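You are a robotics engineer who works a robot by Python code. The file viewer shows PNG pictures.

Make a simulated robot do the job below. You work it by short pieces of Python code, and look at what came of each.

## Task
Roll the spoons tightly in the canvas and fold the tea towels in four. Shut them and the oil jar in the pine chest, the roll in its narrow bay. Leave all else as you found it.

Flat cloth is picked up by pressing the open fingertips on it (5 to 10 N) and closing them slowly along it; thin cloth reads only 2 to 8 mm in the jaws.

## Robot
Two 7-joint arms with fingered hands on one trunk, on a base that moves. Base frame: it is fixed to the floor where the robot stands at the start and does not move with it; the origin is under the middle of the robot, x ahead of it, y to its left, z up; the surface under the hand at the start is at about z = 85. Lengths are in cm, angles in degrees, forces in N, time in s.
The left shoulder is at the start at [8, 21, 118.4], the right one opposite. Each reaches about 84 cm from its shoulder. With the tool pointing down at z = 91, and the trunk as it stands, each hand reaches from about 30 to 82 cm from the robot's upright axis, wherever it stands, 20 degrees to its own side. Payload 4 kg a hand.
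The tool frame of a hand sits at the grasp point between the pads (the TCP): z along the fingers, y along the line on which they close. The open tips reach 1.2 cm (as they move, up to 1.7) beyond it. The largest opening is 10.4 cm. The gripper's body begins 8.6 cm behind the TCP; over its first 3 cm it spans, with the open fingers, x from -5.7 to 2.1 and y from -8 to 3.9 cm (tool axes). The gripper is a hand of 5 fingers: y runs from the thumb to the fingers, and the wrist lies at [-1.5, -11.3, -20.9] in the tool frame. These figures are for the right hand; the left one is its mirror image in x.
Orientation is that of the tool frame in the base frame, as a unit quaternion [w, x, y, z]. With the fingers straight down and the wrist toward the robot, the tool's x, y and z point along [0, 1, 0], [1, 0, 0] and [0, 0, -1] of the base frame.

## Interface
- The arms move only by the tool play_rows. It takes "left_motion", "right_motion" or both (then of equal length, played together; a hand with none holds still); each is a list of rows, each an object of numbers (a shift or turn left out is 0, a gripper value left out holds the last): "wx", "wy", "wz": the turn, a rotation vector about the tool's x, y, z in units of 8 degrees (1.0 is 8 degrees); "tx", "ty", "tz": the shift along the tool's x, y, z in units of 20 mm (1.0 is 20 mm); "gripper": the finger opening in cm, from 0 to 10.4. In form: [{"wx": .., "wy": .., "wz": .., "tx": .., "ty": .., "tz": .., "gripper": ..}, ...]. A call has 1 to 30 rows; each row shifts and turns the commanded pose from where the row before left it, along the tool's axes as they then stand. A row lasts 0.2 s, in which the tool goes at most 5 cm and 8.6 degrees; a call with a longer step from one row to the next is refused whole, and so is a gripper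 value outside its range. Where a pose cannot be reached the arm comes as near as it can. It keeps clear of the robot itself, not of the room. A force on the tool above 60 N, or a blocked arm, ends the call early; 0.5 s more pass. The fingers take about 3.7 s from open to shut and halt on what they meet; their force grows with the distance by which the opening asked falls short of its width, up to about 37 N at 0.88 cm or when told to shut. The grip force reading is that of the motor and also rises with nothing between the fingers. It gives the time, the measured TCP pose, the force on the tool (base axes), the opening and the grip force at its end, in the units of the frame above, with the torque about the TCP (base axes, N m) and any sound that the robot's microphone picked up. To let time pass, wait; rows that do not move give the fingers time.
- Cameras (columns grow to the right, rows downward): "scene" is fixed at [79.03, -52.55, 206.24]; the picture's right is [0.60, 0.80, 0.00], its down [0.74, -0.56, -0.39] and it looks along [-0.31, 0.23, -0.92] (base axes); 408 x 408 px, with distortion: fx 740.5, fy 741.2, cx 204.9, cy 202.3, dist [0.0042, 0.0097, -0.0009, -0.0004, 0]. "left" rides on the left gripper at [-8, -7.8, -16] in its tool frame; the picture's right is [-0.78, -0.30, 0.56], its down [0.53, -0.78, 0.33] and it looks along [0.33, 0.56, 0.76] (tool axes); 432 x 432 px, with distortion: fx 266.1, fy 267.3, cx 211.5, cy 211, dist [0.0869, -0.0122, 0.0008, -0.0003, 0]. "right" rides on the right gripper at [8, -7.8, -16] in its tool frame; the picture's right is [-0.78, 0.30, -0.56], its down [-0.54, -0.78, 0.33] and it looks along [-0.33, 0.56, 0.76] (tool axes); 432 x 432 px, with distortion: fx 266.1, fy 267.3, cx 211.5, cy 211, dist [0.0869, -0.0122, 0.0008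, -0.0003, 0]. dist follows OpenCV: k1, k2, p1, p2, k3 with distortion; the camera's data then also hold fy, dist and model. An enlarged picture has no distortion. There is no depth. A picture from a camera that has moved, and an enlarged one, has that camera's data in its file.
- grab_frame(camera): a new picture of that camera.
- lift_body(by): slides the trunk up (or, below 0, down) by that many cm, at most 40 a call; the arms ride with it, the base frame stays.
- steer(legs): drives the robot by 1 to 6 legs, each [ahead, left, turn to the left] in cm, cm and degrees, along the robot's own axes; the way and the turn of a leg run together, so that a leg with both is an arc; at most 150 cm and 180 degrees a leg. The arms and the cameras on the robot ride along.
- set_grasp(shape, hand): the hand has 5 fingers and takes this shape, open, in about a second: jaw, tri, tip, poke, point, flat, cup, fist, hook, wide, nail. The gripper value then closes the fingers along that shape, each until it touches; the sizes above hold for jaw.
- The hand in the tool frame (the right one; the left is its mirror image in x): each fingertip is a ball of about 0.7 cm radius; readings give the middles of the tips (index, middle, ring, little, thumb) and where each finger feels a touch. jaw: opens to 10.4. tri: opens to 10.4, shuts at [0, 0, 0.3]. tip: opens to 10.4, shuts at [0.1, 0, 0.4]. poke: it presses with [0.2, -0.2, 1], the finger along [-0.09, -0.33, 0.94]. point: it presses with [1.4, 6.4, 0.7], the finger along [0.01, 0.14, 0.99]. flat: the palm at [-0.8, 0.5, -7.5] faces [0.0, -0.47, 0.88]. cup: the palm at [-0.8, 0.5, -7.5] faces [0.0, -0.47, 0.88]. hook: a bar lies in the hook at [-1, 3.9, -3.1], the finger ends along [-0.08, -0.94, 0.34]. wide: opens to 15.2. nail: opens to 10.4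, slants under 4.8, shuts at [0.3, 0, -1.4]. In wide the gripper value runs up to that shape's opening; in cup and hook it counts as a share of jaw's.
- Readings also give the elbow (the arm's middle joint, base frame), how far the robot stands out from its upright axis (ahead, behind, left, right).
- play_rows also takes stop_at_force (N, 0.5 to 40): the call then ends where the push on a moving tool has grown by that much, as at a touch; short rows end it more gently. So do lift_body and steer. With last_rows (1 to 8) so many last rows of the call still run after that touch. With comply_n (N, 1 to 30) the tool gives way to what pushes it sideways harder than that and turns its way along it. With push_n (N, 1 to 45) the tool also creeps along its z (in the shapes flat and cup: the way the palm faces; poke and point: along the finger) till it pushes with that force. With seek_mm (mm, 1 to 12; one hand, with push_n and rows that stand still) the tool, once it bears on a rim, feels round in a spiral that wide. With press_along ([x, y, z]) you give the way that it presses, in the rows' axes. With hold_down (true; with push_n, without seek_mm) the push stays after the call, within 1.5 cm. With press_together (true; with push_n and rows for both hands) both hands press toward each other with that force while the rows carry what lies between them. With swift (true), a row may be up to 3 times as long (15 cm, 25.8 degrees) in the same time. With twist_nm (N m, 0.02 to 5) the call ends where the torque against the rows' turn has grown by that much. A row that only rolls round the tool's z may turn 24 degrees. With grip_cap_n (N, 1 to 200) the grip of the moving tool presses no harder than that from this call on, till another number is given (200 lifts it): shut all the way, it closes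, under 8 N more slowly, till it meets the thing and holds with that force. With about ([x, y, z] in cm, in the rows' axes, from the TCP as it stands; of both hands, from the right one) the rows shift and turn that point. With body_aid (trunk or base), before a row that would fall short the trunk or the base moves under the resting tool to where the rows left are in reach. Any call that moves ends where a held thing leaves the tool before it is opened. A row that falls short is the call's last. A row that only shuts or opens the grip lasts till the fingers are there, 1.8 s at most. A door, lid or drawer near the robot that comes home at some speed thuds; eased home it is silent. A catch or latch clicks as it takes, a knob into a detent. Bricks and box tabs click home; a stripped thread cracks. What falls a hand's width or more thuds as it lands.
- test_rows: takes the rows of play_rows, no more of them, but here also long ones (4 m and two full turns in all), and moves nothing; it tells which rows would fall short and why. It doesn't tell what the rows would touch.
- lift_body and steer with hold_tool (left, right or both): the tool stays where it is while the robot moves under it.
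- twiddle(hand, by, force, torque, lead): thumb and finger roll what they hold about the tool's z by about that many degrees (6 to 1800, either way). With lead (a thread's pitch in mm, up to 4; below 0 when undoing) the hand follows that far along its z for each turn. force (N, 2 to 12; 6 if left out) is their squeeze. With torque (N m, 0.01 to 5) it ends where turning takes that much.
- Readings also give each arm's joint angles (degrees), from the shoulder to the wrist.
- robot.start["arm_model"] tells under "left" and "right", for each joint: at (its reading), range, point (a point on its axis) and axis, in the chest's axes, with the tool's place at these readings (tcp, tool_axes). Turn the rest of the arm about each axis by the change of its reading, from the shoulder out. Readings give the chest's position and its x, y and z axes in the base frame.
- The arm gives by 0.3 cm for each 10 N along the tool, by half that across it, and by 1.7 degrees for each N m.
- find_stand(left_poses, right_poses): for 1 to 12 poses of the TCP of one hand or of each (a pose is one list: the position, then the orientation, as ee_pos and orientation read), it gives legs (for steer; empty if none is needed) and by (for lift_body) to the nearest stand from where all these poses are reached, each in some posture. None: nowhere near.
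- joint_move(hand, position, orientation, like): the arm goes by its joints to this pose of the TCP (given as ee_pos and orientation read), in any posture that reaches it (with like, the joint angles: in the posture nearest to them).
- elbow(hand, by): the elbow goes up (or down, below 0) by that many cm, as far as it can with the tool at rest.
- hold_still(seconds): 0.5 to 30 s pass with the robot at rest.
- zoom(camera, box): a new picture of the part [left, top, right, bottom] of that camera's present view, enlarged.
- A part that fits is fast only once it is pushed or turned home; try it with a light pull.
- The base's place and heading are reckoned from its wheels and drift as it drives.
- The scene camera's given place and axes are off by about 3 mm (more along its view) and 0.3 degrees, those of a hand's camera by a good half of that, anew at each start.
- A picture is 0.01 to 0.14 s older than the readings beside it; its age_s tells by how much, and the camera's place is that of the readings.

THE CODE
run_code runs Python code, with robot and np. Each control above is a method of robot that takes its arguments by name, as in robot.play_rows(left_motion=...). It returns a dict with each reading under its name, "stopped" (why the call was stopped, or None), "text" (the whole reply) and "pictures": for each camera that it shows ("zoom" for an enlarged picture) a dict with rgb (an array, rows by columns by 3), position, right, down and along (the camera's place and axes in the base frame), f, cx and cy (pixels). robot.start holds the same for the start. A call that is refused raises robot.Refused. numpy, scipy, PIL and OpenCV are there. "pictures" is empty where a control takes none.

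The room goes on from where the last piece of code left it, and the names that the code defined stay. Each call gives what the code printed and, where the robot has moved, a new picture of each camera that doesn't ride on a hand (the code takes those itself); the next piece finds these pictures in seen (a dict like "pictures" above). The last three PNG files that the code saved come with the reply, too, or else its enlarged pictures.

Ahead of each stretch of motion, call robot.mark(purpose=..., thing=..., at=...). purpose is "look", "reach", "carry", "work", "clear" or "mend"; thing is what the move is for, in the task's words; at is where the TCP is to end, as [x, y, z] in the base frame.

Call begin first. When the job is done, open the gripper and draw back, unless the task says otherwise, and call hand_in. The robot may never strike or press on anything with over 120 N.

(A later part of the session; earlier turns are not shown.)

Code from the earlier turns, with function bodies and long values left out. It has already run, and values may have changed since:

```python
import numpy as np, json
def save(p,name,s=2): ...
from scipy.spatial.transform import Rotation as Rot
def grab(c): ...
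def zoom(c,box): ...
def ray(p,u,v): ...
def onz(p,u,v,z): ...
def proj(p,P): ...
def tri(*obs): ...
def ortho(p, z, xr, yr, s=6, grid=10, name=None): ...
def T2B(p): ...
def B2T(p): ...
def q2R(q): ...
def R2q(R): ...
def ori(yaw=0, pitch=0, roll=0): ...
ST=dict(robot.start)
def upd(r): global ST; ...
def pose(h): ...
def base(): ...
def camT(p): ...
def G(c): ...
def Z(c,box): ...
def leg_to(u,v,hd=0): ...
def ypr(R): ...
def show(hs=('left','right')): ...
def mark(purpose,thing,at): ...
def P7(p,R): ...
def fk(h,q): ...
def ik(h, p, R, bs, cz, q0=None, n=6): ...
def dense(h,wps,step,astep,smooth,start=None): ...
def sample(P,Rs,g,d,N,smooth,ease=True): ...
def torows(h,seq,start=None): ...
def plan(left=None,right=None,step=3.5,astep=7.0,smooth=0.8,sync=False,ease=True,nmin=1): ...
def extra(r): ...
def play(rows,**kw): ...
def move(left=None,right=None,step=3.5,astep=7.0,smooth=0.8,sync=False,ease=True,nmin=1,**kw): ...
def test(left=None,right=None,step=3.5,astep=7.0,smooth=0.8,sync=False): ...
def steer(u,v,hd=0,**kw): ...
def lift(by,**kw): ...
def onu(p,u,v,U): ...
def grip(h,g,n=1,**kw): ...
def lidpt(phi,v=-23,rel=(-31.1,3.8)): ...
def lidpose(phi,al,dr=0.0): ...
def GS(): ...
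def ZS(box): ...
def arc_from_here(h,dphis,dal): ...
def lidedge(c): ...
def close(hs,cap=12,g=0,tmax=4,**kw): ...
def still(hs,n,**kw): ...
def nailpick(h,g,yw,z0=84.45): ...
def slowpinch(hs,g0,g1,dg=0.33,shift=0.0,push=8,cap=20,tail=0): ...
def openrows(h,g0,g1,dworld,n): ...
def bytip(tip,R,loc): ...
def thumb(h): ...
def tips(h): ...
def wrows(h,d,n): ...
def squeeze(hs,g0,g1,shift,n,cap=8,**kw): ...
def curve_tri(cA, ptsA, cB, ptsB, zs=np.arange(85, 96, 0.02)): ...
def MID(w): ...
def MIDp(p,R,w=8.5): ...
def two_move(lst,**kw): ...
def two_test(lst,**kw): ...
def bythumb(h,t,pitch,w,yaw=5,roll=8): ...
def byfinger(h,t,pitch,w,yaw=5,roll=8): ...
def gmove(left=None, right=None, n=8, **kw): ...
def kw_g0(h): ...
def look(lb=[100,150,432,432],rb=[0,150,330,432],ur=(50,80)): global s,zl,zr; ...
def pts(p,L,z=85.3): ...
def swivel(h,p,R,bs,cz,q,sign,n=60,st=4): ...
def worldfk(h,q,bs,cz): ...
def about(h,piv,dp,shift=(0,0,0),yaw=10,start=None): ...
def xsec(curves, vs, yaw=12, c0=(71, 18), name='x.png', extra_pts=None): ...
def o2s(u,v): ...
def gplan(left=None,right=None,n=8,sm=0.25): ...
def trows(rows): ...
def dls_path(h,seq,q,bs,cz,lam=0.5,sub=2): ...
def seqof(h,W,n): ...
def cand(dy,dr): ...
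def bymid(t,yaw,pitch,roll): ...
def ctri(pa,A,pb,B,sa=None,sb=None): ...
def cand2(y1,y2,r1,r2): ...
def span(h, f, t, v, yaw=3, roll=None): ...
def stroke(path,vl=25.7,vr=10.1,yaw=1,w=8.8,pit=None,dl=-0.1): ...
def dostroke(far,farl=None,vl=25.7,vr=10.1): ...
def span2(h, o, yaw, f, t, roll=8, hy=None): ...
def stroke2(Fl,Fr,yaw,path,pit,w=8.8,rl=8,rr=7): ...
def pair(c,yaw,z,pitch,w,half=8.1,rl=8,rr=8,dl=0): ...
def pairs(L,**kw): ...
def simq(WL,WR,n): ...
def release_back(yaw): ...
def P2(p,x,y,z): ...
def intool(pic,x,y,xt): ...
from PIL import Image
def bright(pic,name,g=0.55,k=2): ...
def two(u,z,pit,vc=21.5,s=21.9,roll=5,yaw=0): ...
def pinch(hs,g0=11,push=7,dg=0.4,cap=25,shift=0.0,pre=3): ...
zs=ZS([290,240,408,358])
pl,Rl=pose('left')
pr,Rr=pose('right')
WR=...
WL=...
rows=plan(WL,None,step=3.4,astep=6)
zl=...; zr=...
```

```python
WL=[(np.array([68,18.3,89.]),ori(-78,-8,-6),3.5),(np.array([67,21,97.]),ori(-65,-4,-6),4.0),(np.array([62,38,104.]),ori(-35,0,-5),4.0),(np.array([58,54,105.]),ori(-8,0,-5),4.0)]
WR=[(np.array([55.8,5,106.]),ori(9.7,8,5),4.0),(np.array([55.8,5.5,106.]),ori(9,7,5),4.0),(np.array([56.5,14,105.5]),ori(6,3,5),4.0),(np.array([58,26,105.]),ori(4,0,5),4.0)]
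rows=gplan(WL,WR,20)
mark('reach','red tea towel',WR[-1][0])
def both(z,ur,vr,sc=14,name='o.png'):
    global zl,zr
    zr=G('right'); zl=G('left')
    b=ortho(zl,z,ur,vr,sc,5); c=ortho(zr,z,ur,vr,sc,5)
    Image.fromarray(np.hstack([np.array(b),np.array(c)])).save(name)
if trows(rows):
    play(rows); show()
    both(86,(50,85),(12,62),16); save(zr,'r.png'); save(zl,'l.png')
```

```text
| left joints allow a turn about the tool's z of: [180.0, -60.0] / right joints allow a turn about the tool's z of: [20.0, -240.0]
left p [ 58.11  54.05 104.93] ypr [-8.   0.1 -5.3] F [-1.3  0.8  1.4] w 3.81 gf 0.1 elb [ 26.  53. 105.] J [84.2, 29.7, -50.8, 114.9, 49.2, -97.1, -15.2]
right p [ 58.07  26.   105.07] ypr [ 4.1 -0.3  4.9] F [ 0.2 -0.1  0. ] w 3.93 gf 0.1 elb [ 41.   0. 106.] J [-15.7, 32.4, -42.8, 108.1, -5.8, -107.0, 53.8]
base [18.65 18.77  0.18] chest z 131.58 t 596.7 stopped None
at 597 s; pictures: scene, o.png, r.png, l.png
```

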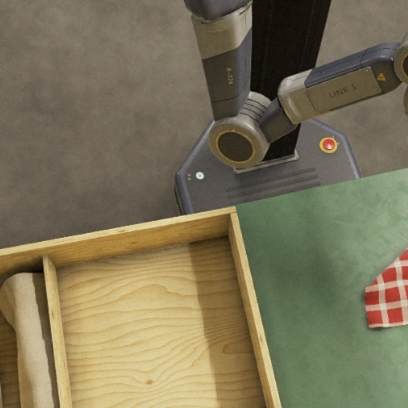

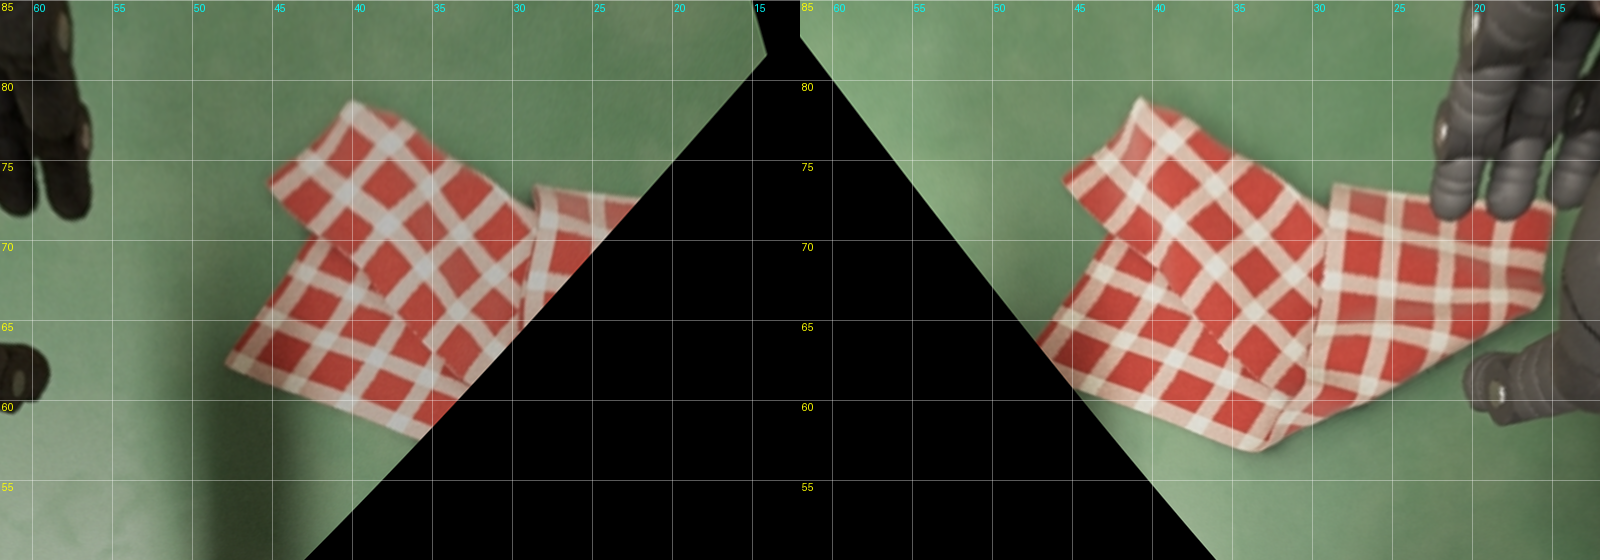

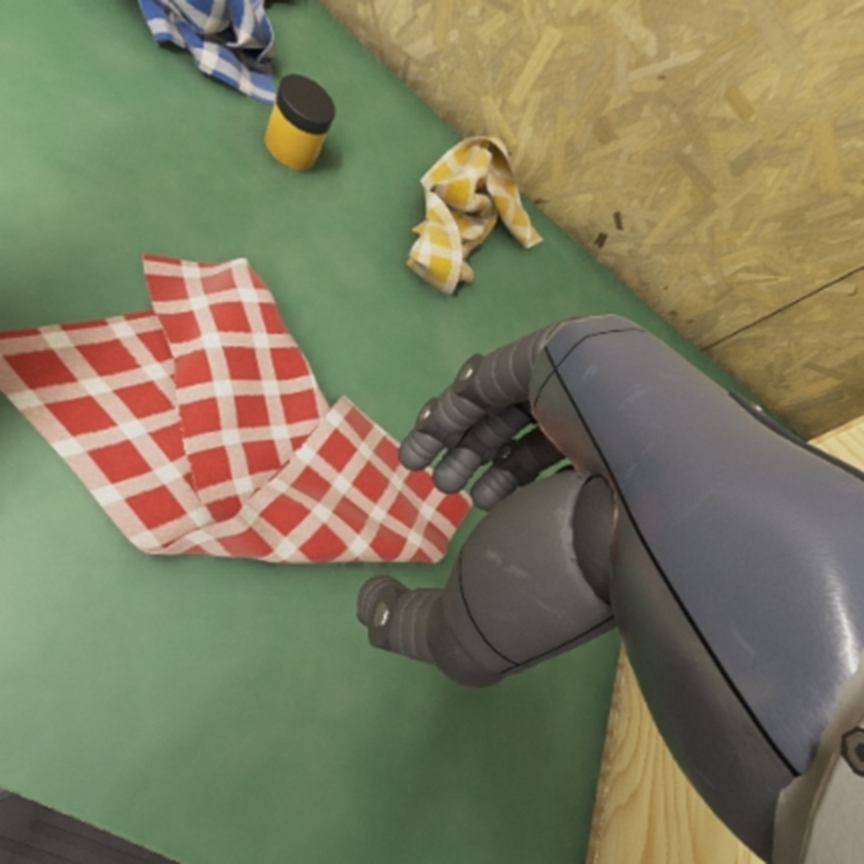

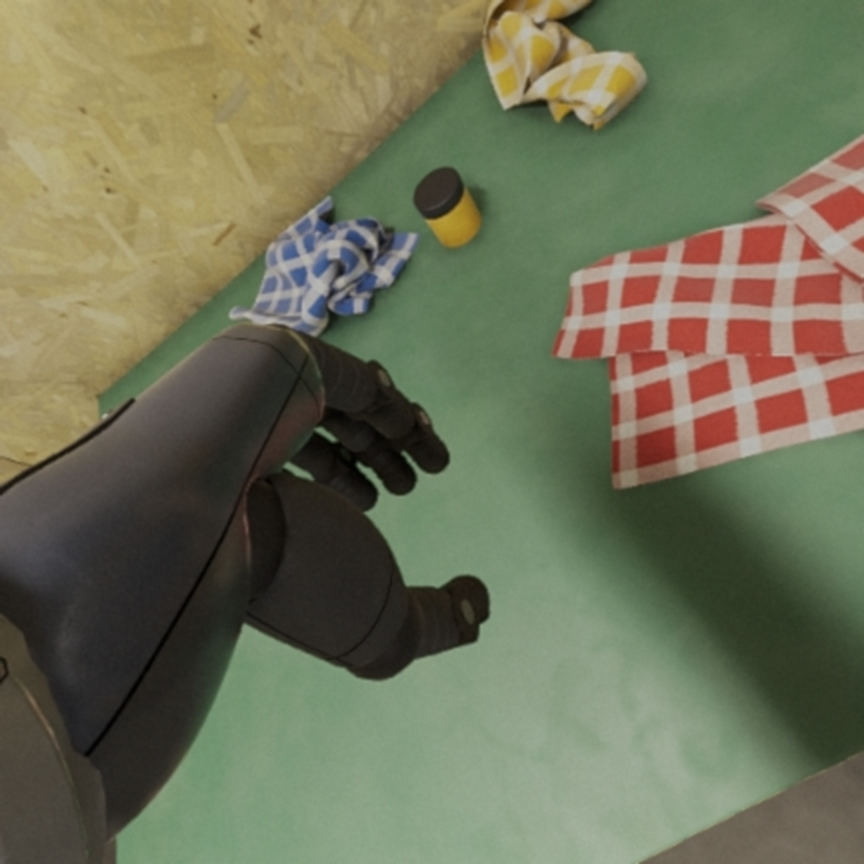

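```python
C=onz(zl,614/2,489/2,85.2); print('C',C, onz(zl,611/2,400/2,85.2), onz(zl,720/2,465/2,85.2))
print('D',tri((zl,554/2,354/2),(zr,144/2,255/2)), onz(zl,572/2,275/2,86),onz(zl,650/2,354/2,85.6))
def dirv(a): return np.array([np.cos(np.radians(a)),np.sin(np.radians(a)),0])
pl=np.array([63.6,44.6,86.45]); pr=np.array([73.9,42.0,86.6])
WL=[(np.array([61.5,48,96.]),ori(8,1,-3),3.4),(pl+[0,0,3.5],ori(17,1.5,-1),3.4),(pl,ori(17,1.5,-1),3.4)]
WR=[(np.array([71,32,100.]),ori(55,1,3),3.4),(pr+[0,0,4.5],ori(92,2,3),3.4),(pr,ori(92,2,3),3.4)]
simq(WL,WR,21)
rows=plan(WL,WR,step=2.8,astep=7.5,sync=True); print(len(rows['left_motion']),trows(rows))
```

```text
C [62.47 48.   85.2 ] [67.89 44.27 85.2 ] [60.06 42.15 85.2 ]
D (array([73.17, 45.25, 86.67]), [0.11, 0.11]) [78.51 40.13 86.  ] [68.83 40.3  85.6 ]
left
[[ 83.   4. -64. 115.  12. -79.  -8.]
 [ 80.  -7. -68. 106.  -8. -64.   3.]
 [ 80. -11. -64. 100.  -9. -57.  -0.]]
right
[[ -8.  48. -40.  68.  38. -69.  -8.]
 [-37.  77. -28. -13.  76. -56. -84.]
 [-43.  78. -32. -30.  90. -48. -99.]]
TEST right hand would fall short: row 13, 14, 15 (row 13: joint 4 at its end (1 is at the shoulder); short by 2.5 cm and 6.0 degrees; the last pose is in reach with the trunk moved by -20.0 cm; with body_aid the robot looks for a place from which the rows are in reach)
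left fingertips at the last pose, as now bent (base frame): [[78.7, 14.4, 86.1], [78.9, 16.1, 86.1], [79.1, 17.8, 86.5], [79.5, 19.3, 87.6], [73.3, 15.7, 86.1]]
right fingertips at the last pose, as now bent (base frame): [[85.0, 11.5, 86.4], [86.6, 10.9, 86.3], [88.2, 10.2, 86.6], [89.6, 9.9, 87.8], [83.5, 6.2, 86.3]]
15 False
at 597 s; pictures: scene
```

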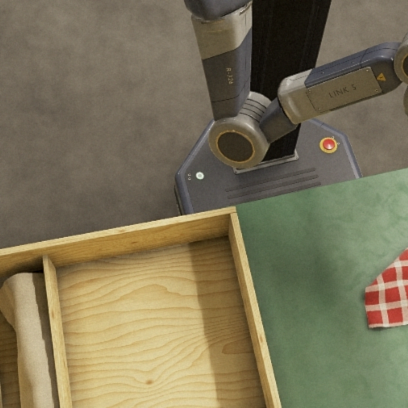

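```python
mark('reach','red tea towel',(73.6,44,90))
steer(22,36,0); show()
pl=np.array([63.6,44.6,86.45]); pr=np.array([73.5,44.0,86.6])
WL=[(np.array([62,55,97.]),ori(8,1,-3),3.4),(pl+[0,0,3.8],ori(17,1.5,-1),3.3)]
WR=[(np.array([70,41,100.]),ori(55,1,3),3.6),(pr+[0,0,4.5],ori(92,2,3),3.6)]
simq(WL,WR,14)
rows=plan(WL,WR,step=2.8,astep=7.5,sync=True); print(len(rows['left_motion']))
if trows(rows):
    play(rows); show()
    both(85.3,(55,85),(32,56),24); save(zr,'r.png'); save(zl,'l.png'); print(tips('left'));print(tips('right'))
```

```text
left p [ 61.65  70.97 104.9 ] ypr [-8.5 -0.  -5.2] F [-2.4  0.5  2.3] w 3.81 gf 0.1 elb [ 30.  71. 105.] J [84.1, 29.8, -50.9, 114.9, 49.2, -97.1, -15.2]
right p [ 61.34  42.92 105.06] ypr [ 3.6 -0.3  4.8] F [ 0.5  1.  -0.4] w 3.93 gf 0.1 elb [ 44.  18. 106.] J [-15.7, 32.4, -42.8, 108.1, -5.8, -107.0, 53.8]
base [21.78 35.21 -0.02] chest z 131.58 t 598.9 stopped None
left
[[ 77. -20. -67. 124. -10. -77. -10.]
 [ 72. -37. -73. 105. -44. -55.  16.]]
right
[[  4.  36. -41.  87.  36. -78. -12.]
 [ -6.  50. -39.  44.  66. -72. -66.]]
13
  | left joints allow a turn about the tool's z of: [200.0, -90.0] / right joints allow a turn about the tool's z of: [110.0, -30.0]
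left p [63.64 44.56 90.25] ypr [16.9  1.2 -1.1] F [-1.4  1.2  2.9] w 3.4 gf 0.1 elb [ 22.  40. 108.] J [70.3, -36.3, -73.1, 105.7, -43.9, -55.7, 16.8]
right p [73.45 43.89 91.14] ypr [92.   1.9  3. ] F [ 0.4 -0.5 -0.2] w 3.57 gf 0.1 elb [ 51.  15. 110.] J [-4.9, 48.4, -38.0, 47.2, 63.6, -73.0, -65.2]
base [21.77 35.21 -0.02] chest z 131.58 t 602.6 stopped None
[[66.05 44.64 89.87]
 [65.66 46.28 89.88]
 [65.23 47.91 90.31]
 [64.96 49.53 91.47]
 [61.37 43.82 89.86]]
[[72.78 46.39 90.85]
 [74.47 46.42 90.77]
 [75.99 46.52 91.05]
 [77.65 46.78 92.22]
 [73.53 41.32 90.79]]
at 603 s; pictures: scene, o.png, r.png, l.png
```

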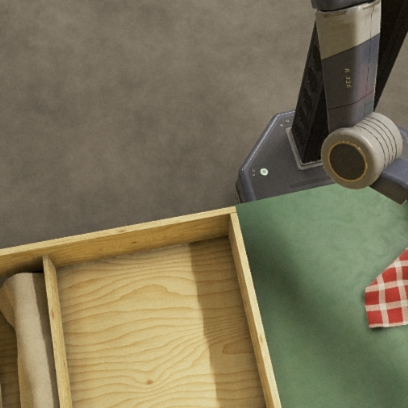

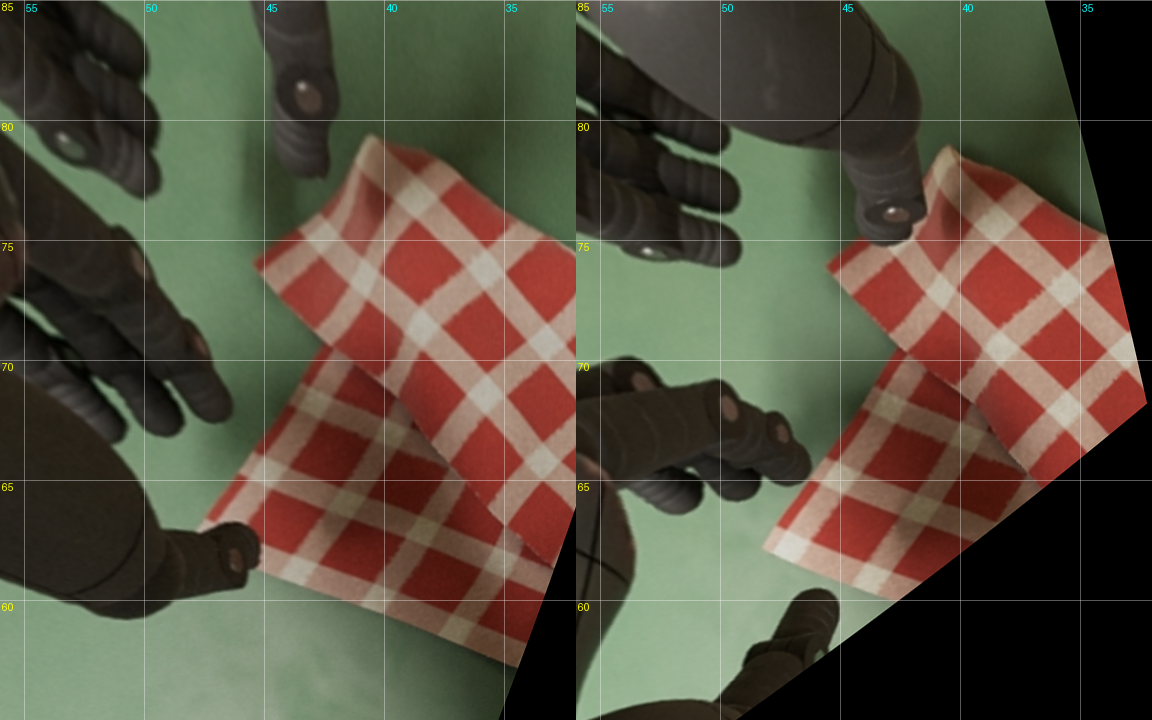

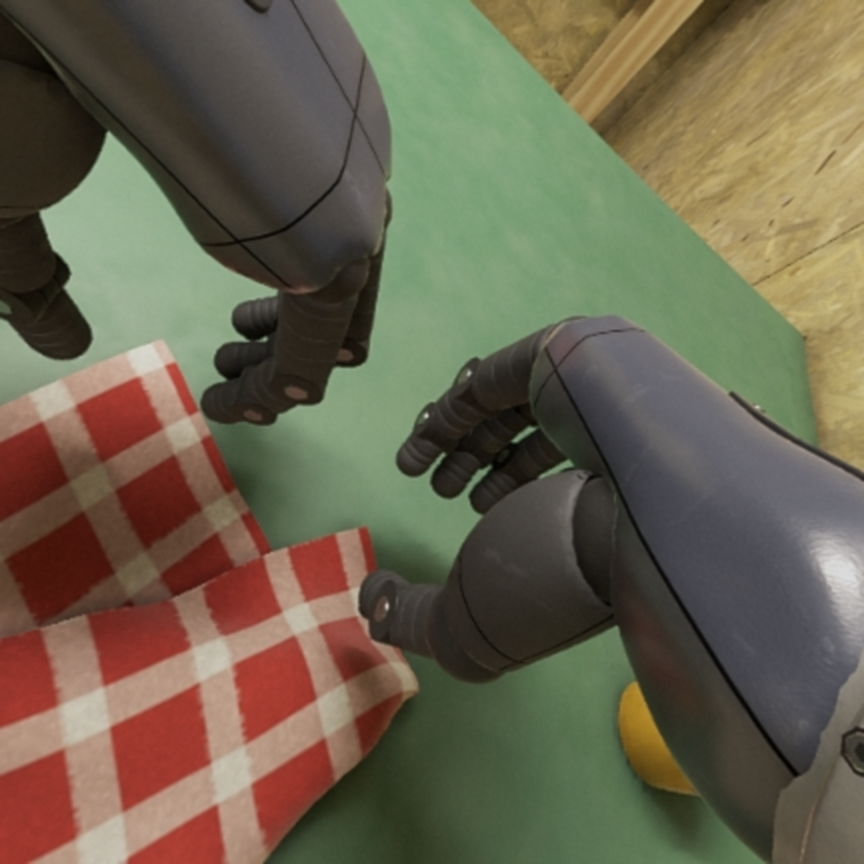

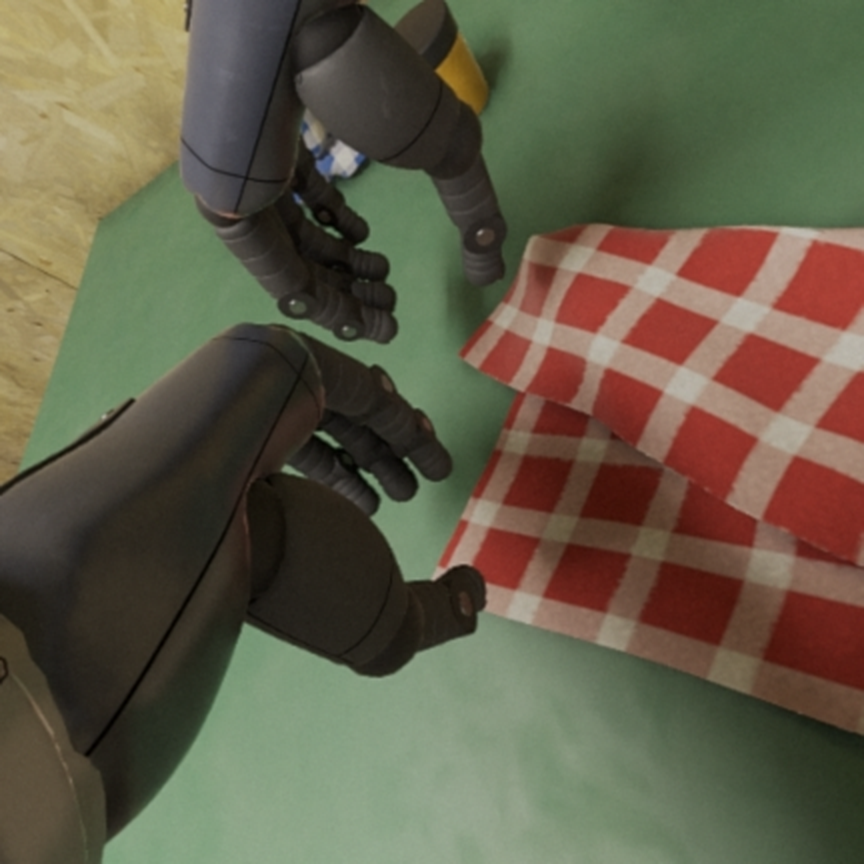

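```python
pl=np.array([63.6,44.7,86.4]); pr=np.array([73.15,43.2,86.45])
mark('reach','red tea towel',pr)
gmove([(pl,ori(17,1.5,-1),3.3)],[(pr,ori(92,2.5,3),2.8)],6)
pinch(['left','right'],push=7); show(); print(tips('left'));print(tips('right'))
pl,Rl=pose('left'); pr,Rr=pose('right')
mark('work','red tea towel',pr+[0,0,4])
move([(pl+[0,0,4],Rl)],[(pr+[0,0,4],Rr)],step=2,sync=True); show()
zr=G('right'); zl=G('left'); save(zr,'r.png'); save(zl,'l.png')
```

```text
| left joints allow a turn about the tool's z of: [220.0, -80.0] / right joints allow a turn about the tool's z of: [120.0, -20.0]
  | left joints allow a turn about the tool's z of: [220.0, -80.0] / right joints allow a turn about the tool's z of: [110.0, -20.0]
left p [63.64 44.71 86.18] ypr [17.3  1.9 -0.9] F [-2.2  0.   5.7] w 0.0 gf 24.6 elb [ 21.  41. 107.] J [67.8, -34.4, -67.9, 99.4, -43.9, -48.3, 21.3]
right p [73.28 43.32 86.19] ypr [91.9  3.   2.8] F [0.6 0.7 4.8] w 0.0 gf 24.7 elb [ 50.  16. 110.] J [-6.4, 46.1, -36.3, 39.6, 65.2, -67.7, -73.5]
base [21.79 35.2  -0.02] chest z 131.58 t 609.5 stopped None
[[64.06 43.95 85.78]
 [63.51 45.73 85.9 ]
 [62.67 47.36 86.14]
 [62.39 48.88 87.27]
 [64.21 44.97 86.1 ]]
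[[72.33 43.7  85.81]
 [74.04 43.23 85.85]
 [76.07 43.46 86.03]
 [77.61 43.55 87.25]
 [73.08 43.58 86.  ]]
  | left joints allow a turn about the tool's z of: [220.0, -90.0] / right joints allow a turn about the tool's z of: [110.0, -30.0]
left p [63.59 44.79 90.05] ypr [17.4  1.7 -0.8] F [-0.8 -0.2  0.6] w 0.0 gf 2.7 elb [ 22.  40. 108.] J [69.1, -36.0, -72.1, 105.6, -44.5, -54.8, 18.2]
right p [73.14 43.31 89.95] ypr [91.9  2.8  2.9] F [ 0.2 -0.   0.2] w 0.0 gf 14.4 elb [ 50.  15. 110.] J [-4.3, 46.4, -36.7, 47.4, 63.2, -72.5, -67.5]
base [21.77 35.21 -0.02] chest z 131.58 t 610.6 stopped None
at 611 s; pictures: scene, r.png, l.png
```

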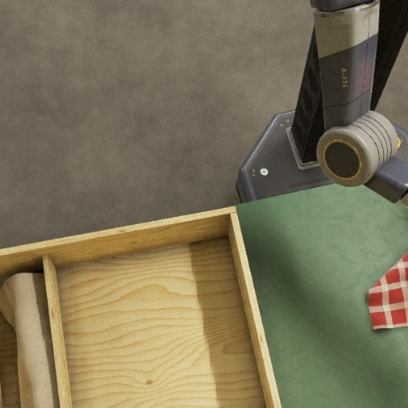

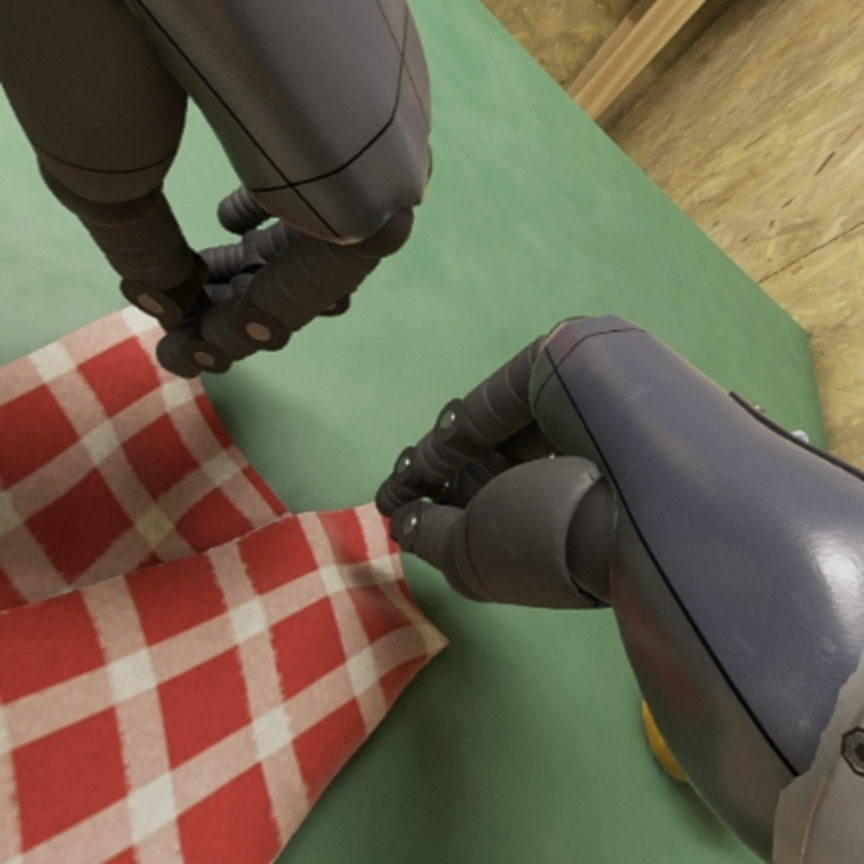

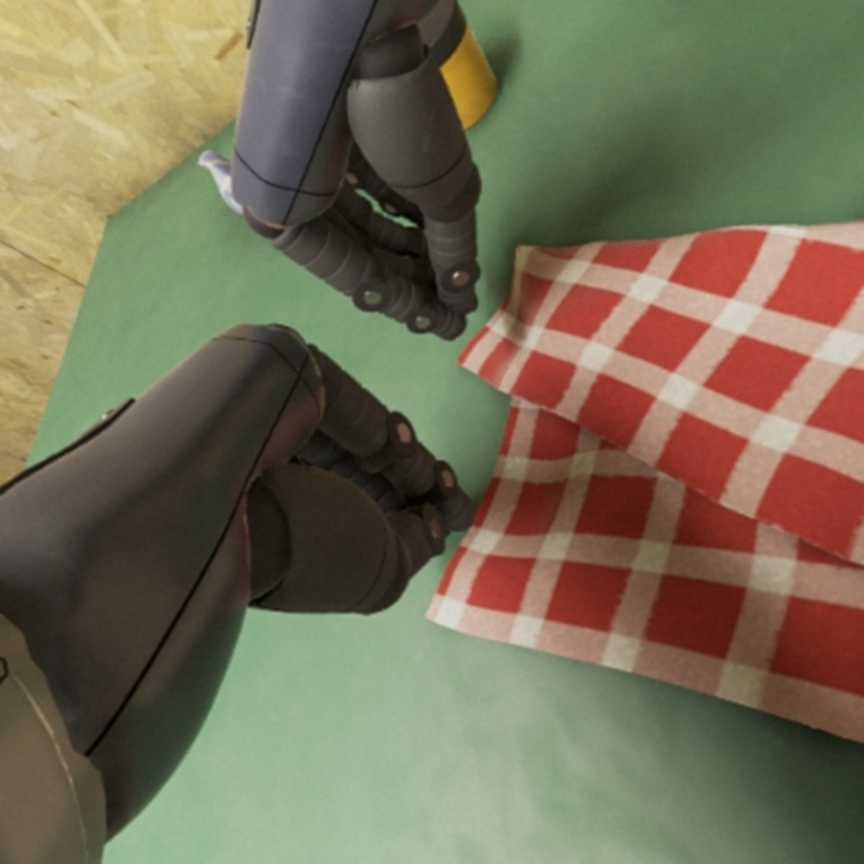

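```python
both(85.3,(55,85),(28,52),24)
print('C',onz(zl,428/2,618/2,85.2),'D',onz(zl,459/2,361/2,85.2))
pr=np.array([63.3,43.0,86.45]); pl=np.array([74.2,42.2,86.5])
# overhang clamp posture test (relative to a base at u=2)
for cz in (118,131.5,143):
  for bu in (-3,3,9):
    print(cz,bu,ik('right',np.array([45.3,-7.2,85.2]),ori(15,45,8),(bu,0,0),cz,q0=[20,-20,-30,100,-30,-20,25])[:3])
```

```text
C [61.2  48.21 85.2 ] D [73.52 45.74 85.2 ]
118 -3 (np.float64(0.0), array([-52., -19.,  31., 105.,  -0.,  -7.,  16.]), array([ -3., -29.,  90.]))
118 3 (np.float64(0.0), array([-31., -28.,  10., 112., -19.,  -2.,  29.]), array([ -3., -29.,  93.]))
118 9 (np.float64(0.0), array([-16., -41.,  -3., 117., -29.,   6.,  33.]), array([ -3., -27.,  97.]))
131.5 -3 (np.float64(0.0), array([  9., -12., -14.,  76., -46.,  23.,  44.]), array([ -3., -20., 103.]))
131.5 3 (np.float64(0.0), array([  3., -22.,  -9.,  83., -39.,  25.,  36.]), array([ -2., -21., 104.]))
131.5 9 (np.float64(0.0), array([  2., -32.,  -8.,  87., -33.,  30.,  29.]), array([ -1., -20., 107.]))
143 -3 (np.float64(0.0), array([ 17.,   2., -30.,  39., -13.,  42.,  15.]), array([  4., -22., 113.]))
143 3 (np.float64(0.0), array([ 22.,  -9., -23.,  47., -28.,  45.,  20.]), array([  4., -19., 114.]))
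143 9 (np.float64(0.0), array([ 16., -18., -14.,  52., -30.,  49.,  19.]), array([  6., -18., 115.]))
at 611 s; pictures: o.png
```

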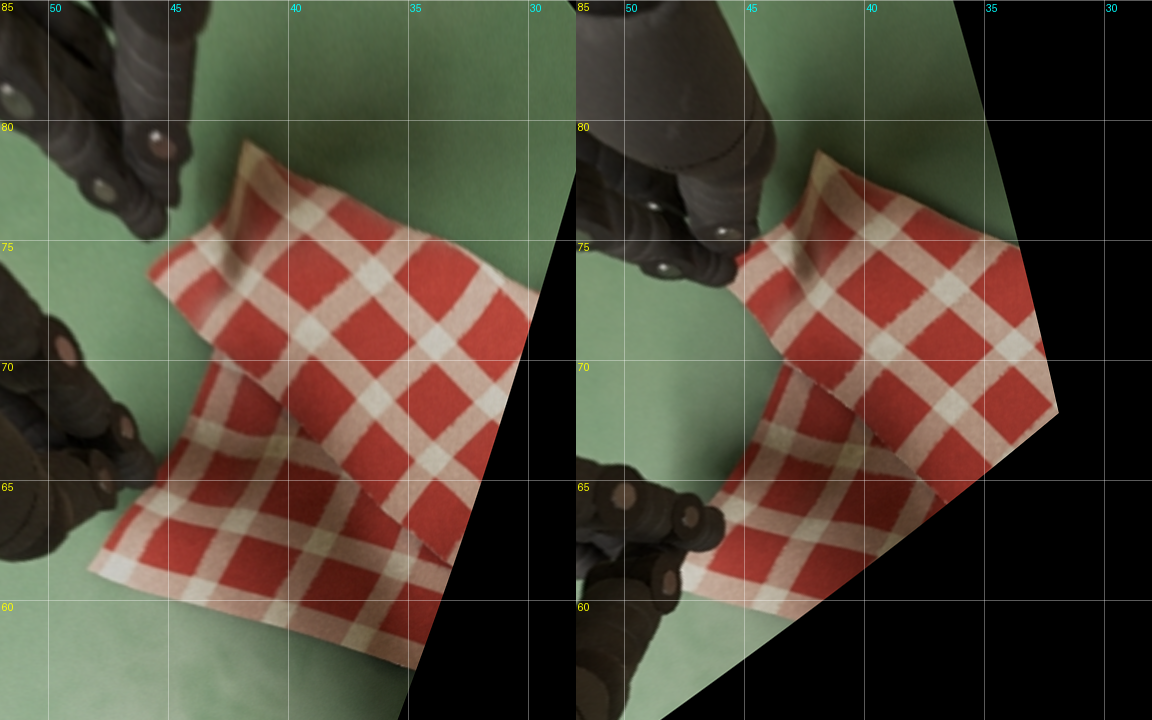

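```python
pl=np.array([63.4,42.6,86.5])
mark('mend','red tea towel',pl)
pr,Rr=pose('right')
gmove([(pl+[0,0.6,2.8],ori(19,3,-3),5.2),(pl,ori(20,3.5,-3),5.5)],[(pr+[0.8,0,2],Rr,3.0),(pr+[1.5,0,4],Rr,5.3)],12)
def pinch2(hs,push=9,dg=0.4,cap=25,dp=3.0,pre=4,gend=1.2,final=True):
    hs=[hs] if isinstance(hs,str) else hs
    for att in range(4):
        g={h:max(ST[h+'_width'],0.0) for h in hs}
        n=int(np.ceil(max(max(g.values())-gend,0)/dg))
        rows={h+'_motion':[dict(tz=0)]*(pre if att==0 else 0)+[dict(gripper=round(float(x),2),wx=WXS*(dp*dg/4.0)/8) for i,x in enumerate(np.linspace(g[h],min(gend,g[h]),n+1)[1:])]+([dict(gripper=0)] if final else []) for h in hs}
        r=upd(robot.play_rows(**rows,push_n=push,grip_cap_n=cap)); extra(r)
        if not r['stopped'] or max(ST[h+'_width'] for h in hs)<(0.9 if final else gend+0.5): break
    return r
WXS=np.sign(Rot.from_matrix(ori(0,0,0).T@ori(0,5,0)).as_rotvec()[0]); print(WXS)
pinch2('left',gend=2.2,final=False); show(); print(tips('left'))
zr=G('right'); zl=Z('left',[160,170,380,390]); save(zr,'r.png'); save(zl,'l.png')
```

```text
| left joints allow a turn about the tool's z of: [160.0, -90.0] / right joints allow a turn about the tool's z of: [170.0, -30.0]
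-1.0
  | left joints allow a turn about the tool's z of: [160.0, -90.0] / stopped in row 12 (left hand): the held thing left the tool; the commanded pose is now the measured one
left p [63.56 42.52 86.3 ] ypr [20.   6.  -3.3] F [ 0.4 -0.2  5.8] w 2.08 gf 0.0 elb [ 21.  48. 105.] J [53.3, -24.2, -69.7, 97.6, -49.0, -53.1, 45.3]
right p [74.66 43.31 93.99] ypr [92.   2.9  2.9] F [-0.4 -0.4  0.8] w 5.29 gf 0.0 elb [ 52.  15. 111.] J [-4.5, 50.7, -35.6, 47.6, 63.7, -76.3, -65.0]
base [21.78 35.21 -0.02] chest z 131.66 t 617.5 stopped stopped in row 12 (left hand): the held thing left the tool; the commanded pose is now the measured one
[[65.43 42.52 86.06]
 [64.9  44.15 86.06]
 [64.36 45.74 86.35]
 [63.95 47.23 87.35]
 [62.19 42.01 85.89]]
at 618 s; pictures: scene, r.png, l.png
```

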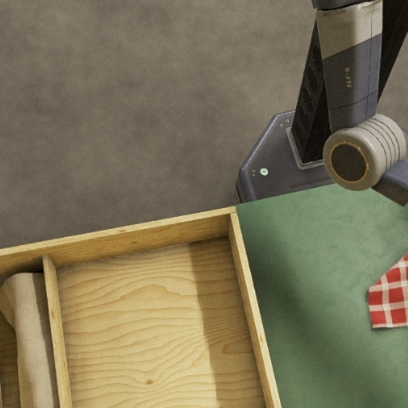

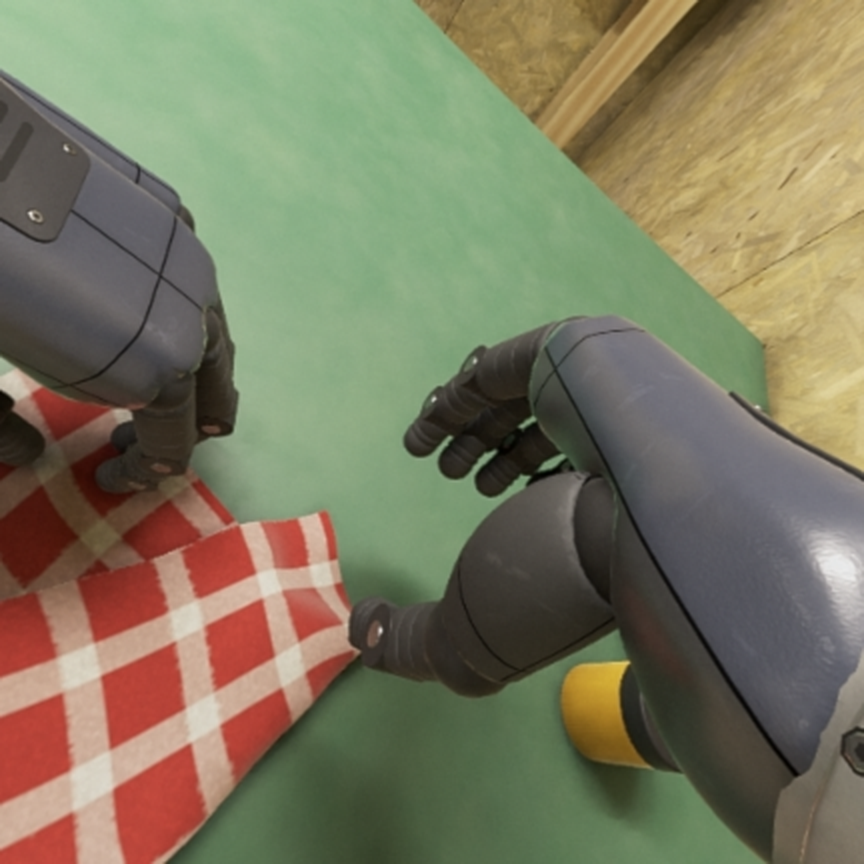

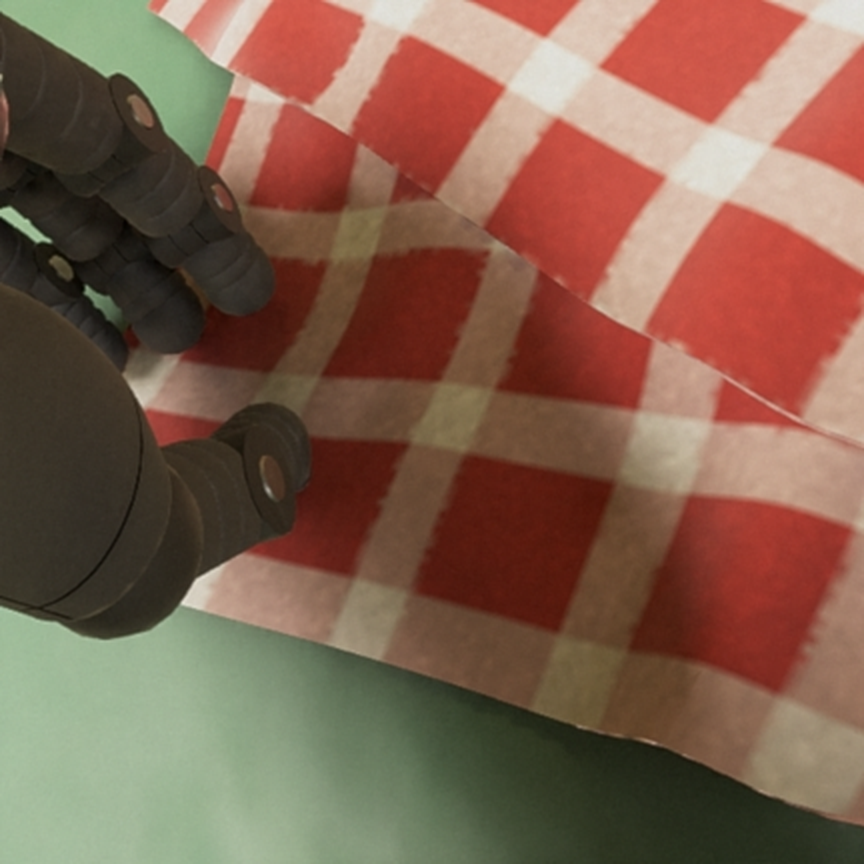

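```python
def lvl(w,roll=5): return float(np.degrees((0.09+0.0195*abs(roll))/(w+1.4)))
def pinch2(hs,push=9,dg=0.4,cap=25,pre=4,gend=1.2,final=True,roll=5):
    hs=[hs] if isinstance(hs,str) else hs
    for att in range(4):
        rows={}
        n=int(np.ceil(max(max(ST[h+'_width'] for h in hs)-gend,0)/dg))
        for h in hs:
            g=max(ST[h+'_width'],0.0); gs=np.linspace(g,min(gend,g),n+1)
            rows[h+'_motion']=[dict(tz=0)]*(pre if att==0 else 0)+[dict(gripper=round(float(b),2),wx=WXS*max(0.02,lvl(max(b,2),roll)-lvl(max(a,2),roll))/8) for a,b in zip(gs[:-1],gs[1:])]+([dict(gripper=0)] if final else [])
        if not rows[hs[0]+'_motion']: break
        r=upd(robot.play_rows(**rows,push_n=push,grip_cap_n=cap)); extra(r)
        if not r['stopped'] or max(ST[h+'_width'] for h in hs)<(0.9 if final else gend+0.5): break
    return r
pl=np.array([63.9,42.3,86.45])
mark('mend','red tea towel',pl)
gmove([(pl+[-0.3,0.2,1.2],ori(20,3,-4),2.6),(pl+[0,0,1.6],ori(20,2,-5),5.6),(pl,ori(20,lvl(5.6),-5),5.6)],None,12)
still('left',5,push_n=9); show(['left']); print(tips('left'),ST['left_wrist_torque'])
zl=Z('left',[160,170,380,390]); save(zl,'l0.png'); both(85.3,(55,85),(28,52),24)
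```

```text
| left joints allow a turn about the tool's z of: [150.0, -80.0]
  | left joints allow a turn about the tool's z of: [150.0, -80.0]
left p [63.86 42.28 86.32] ypr [20.1  1.  -4.9] F [-1.4 -0.2  8.7] w 5.7 gf 0.1 elb [ 22.  47. 104.] J [60.2, -22.2, -75.2, 97.9, -40.8, -58.0, 40.3]
base [21.77 35.21 -0.02] chest z 131.65 t 621.7 stopped None
[[67.44 42.95 86.13]
 [66.87 44.47 85.87]
 [66.28 46.12 86.14]
 [65.91 47.69 87.22]
 [60.51 40.97 85.95]] [0.13, 0.52, 0.2]
at 622 s; pictures: scene, l0.png, o.png
```

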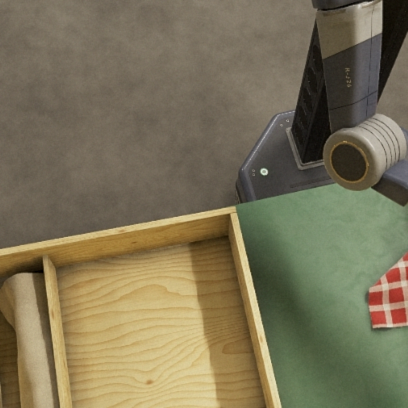

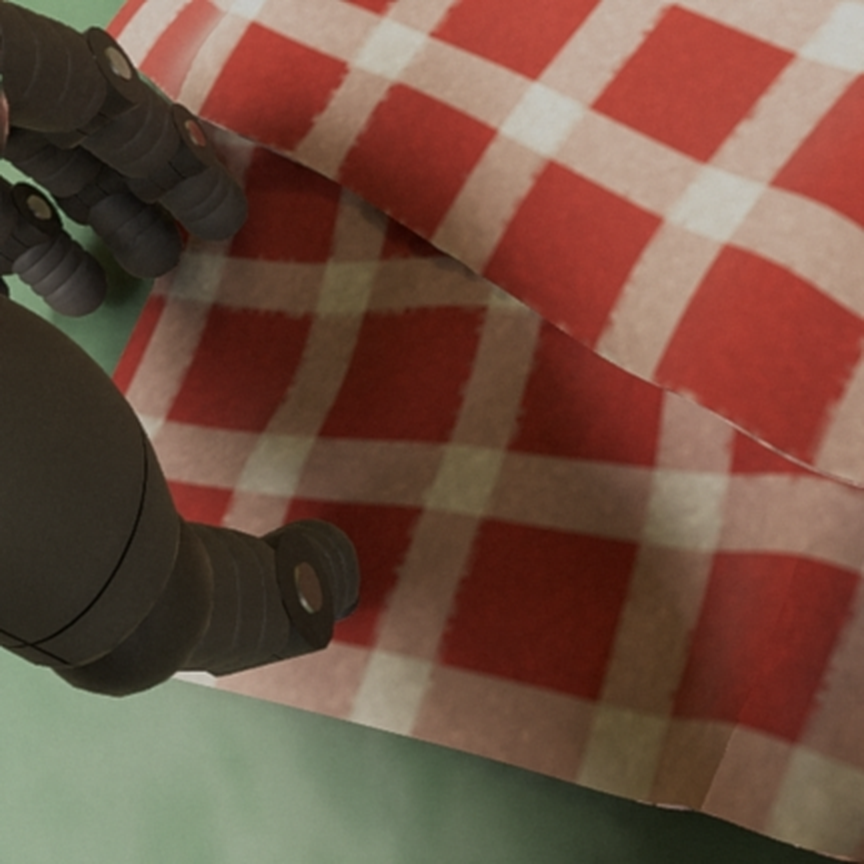

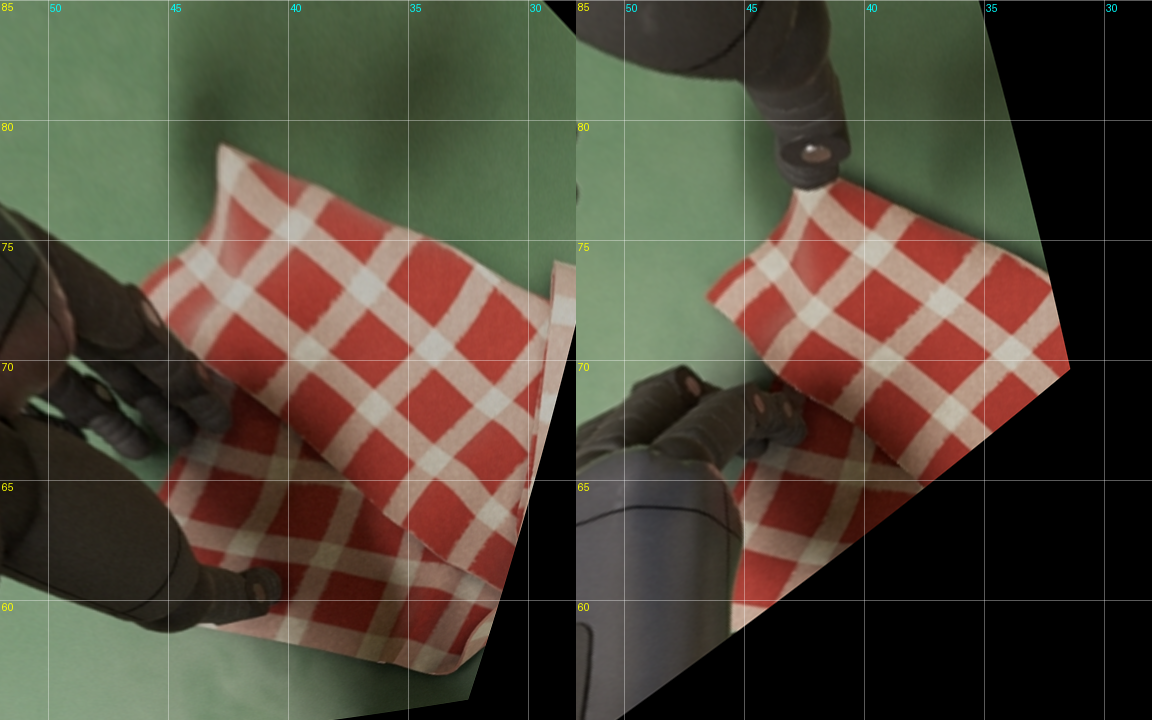

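```python
ims=[np.array(Image.open('l0.png').resize((432,432)))]
for ge in (4.3,3.0):
    pinch2('left',gend=ge,final=False,pre=3); show(['left']); print(tips('left'))
    ims.append(np.array(Image.fromarray(Z('left',[160,170,380,390])['rgb']).resize((432,432))))
Image.fromarray(np.hstack(ims)).resize((1728,576)).save('l.png')
```

```text
| left joints allow a turn about the tool's z of: [150.0, -80.0]
left p [63.96 42.27 86.23] ypr [20.   2.  -4.9] F [ 2.  -0.  11.1] w 4.24 gf 0.0 elb [ 22.  48. 104.] J [59.1, -22.3, -74.3, 97.6, -41.8, -56.8, 41.0]
base [21.78 35.21 -0.02] chest z 131.66 t 623.8 stopped None
[[66.85 42.6  85.96]
 [66.3  44.21 85.8 ]
 [65.71 45.83 85.98]
 [65.3  47.41 87.14]
 [61.39 41.39 85.86]]
  | left joints allow a turn about the tool's z of: [150.0, -80.0]
left p [63.97 42.25 86.1 ] ypr [20.1  2.6 -4.8] F [ 0.3 -0.9  7.5] w 2.58 gf 3.6 elb [ 22.  48. 104.] J [58.4, -22.5, -73.7, 97.4, -42.6, -56.0, 41.8]
base [21.77 35.21 -0.02] chest z 131.64 t 626.0 stopped None
[[65.76 42.29 85.97]
 [65.58 43.99 85.74]
 [64.74 45.45 85.84]
 [64.32 47.11 87.06]
 [62.86 41.73 85.99]]
at 626 s; pictures: scene, l.png
```

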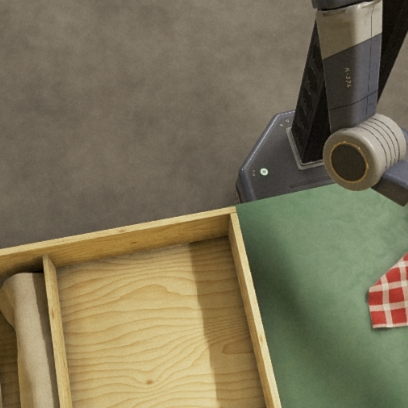

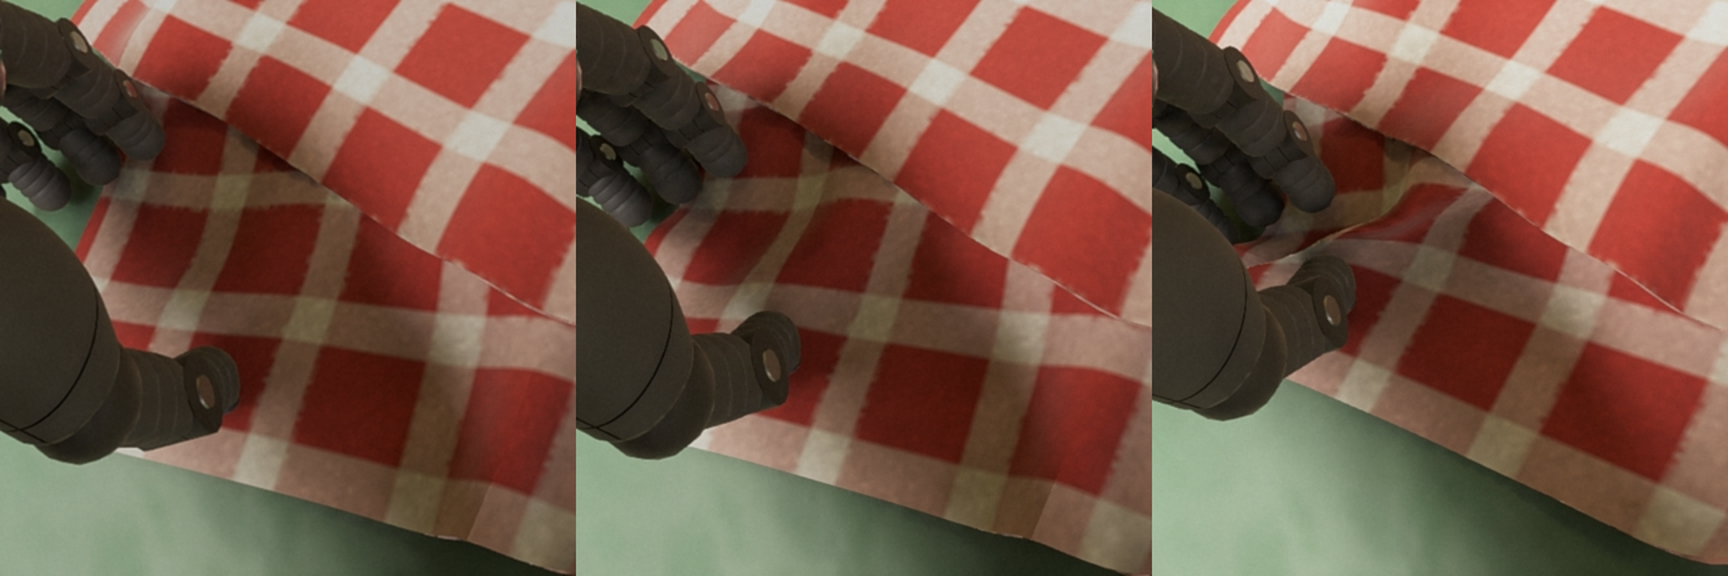

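```python
pinch2('left',pre=1); show(['left'])
pl,Rl=pose('left')
mark('work','red tea towel',pl+[-6,3,5])
move([(pl+[-1,0.5,3],Rl),(pl+[-6,3,5],ori(12,3,-5))],None,step=2); show()
both(85.5,(50,85),(26,56),20); save(zr,'r.png'); save(zl,'l.png')
```

```text
| left joints allow a turn about the tool's z of: [150.0, -80.0]
left p [64.   42.26 86.04] ypr [20.   3.4 -4.8] F [ 0.6 -0.3 10.3] w 1.14 gf 24.7 elb [ 22.  48. 104.] J [57.5, -22.6, -72.9, 97.1, -43.7, -55.0, 42.5]
base [21.78 35.21 -0.02] chest z 131.65 t 627.7 stopped None
  | left joints allow a turn about the tool's z of: [280.0, 0.0]
left p [57.87 45.26 90.66] ypr [12.   2.8 -5.1] F [-0.1 -0.8  0.8] w 0.48 gf 24.9 elb [ 15.  50. 106.] J [30.0, -28.7, -45.3, 117.2, -31.5, -57.0, 25.9]
right p [74.68 43.32 93.98] ypr [92.   2.9  3. ] F [-0.9 -0.   0.4] w 5.29 gf 0.0 elb [ 52.  15. 111.] J [-4.5, 50.8, -35.6, 47.6, 63.8, -76.4, -65.0]
base [21.77 35.21 -0.02] chest z 131.62 t 629.9 stopped None
at 630 s; pictures: scene, o.png, r.png, l.png
```

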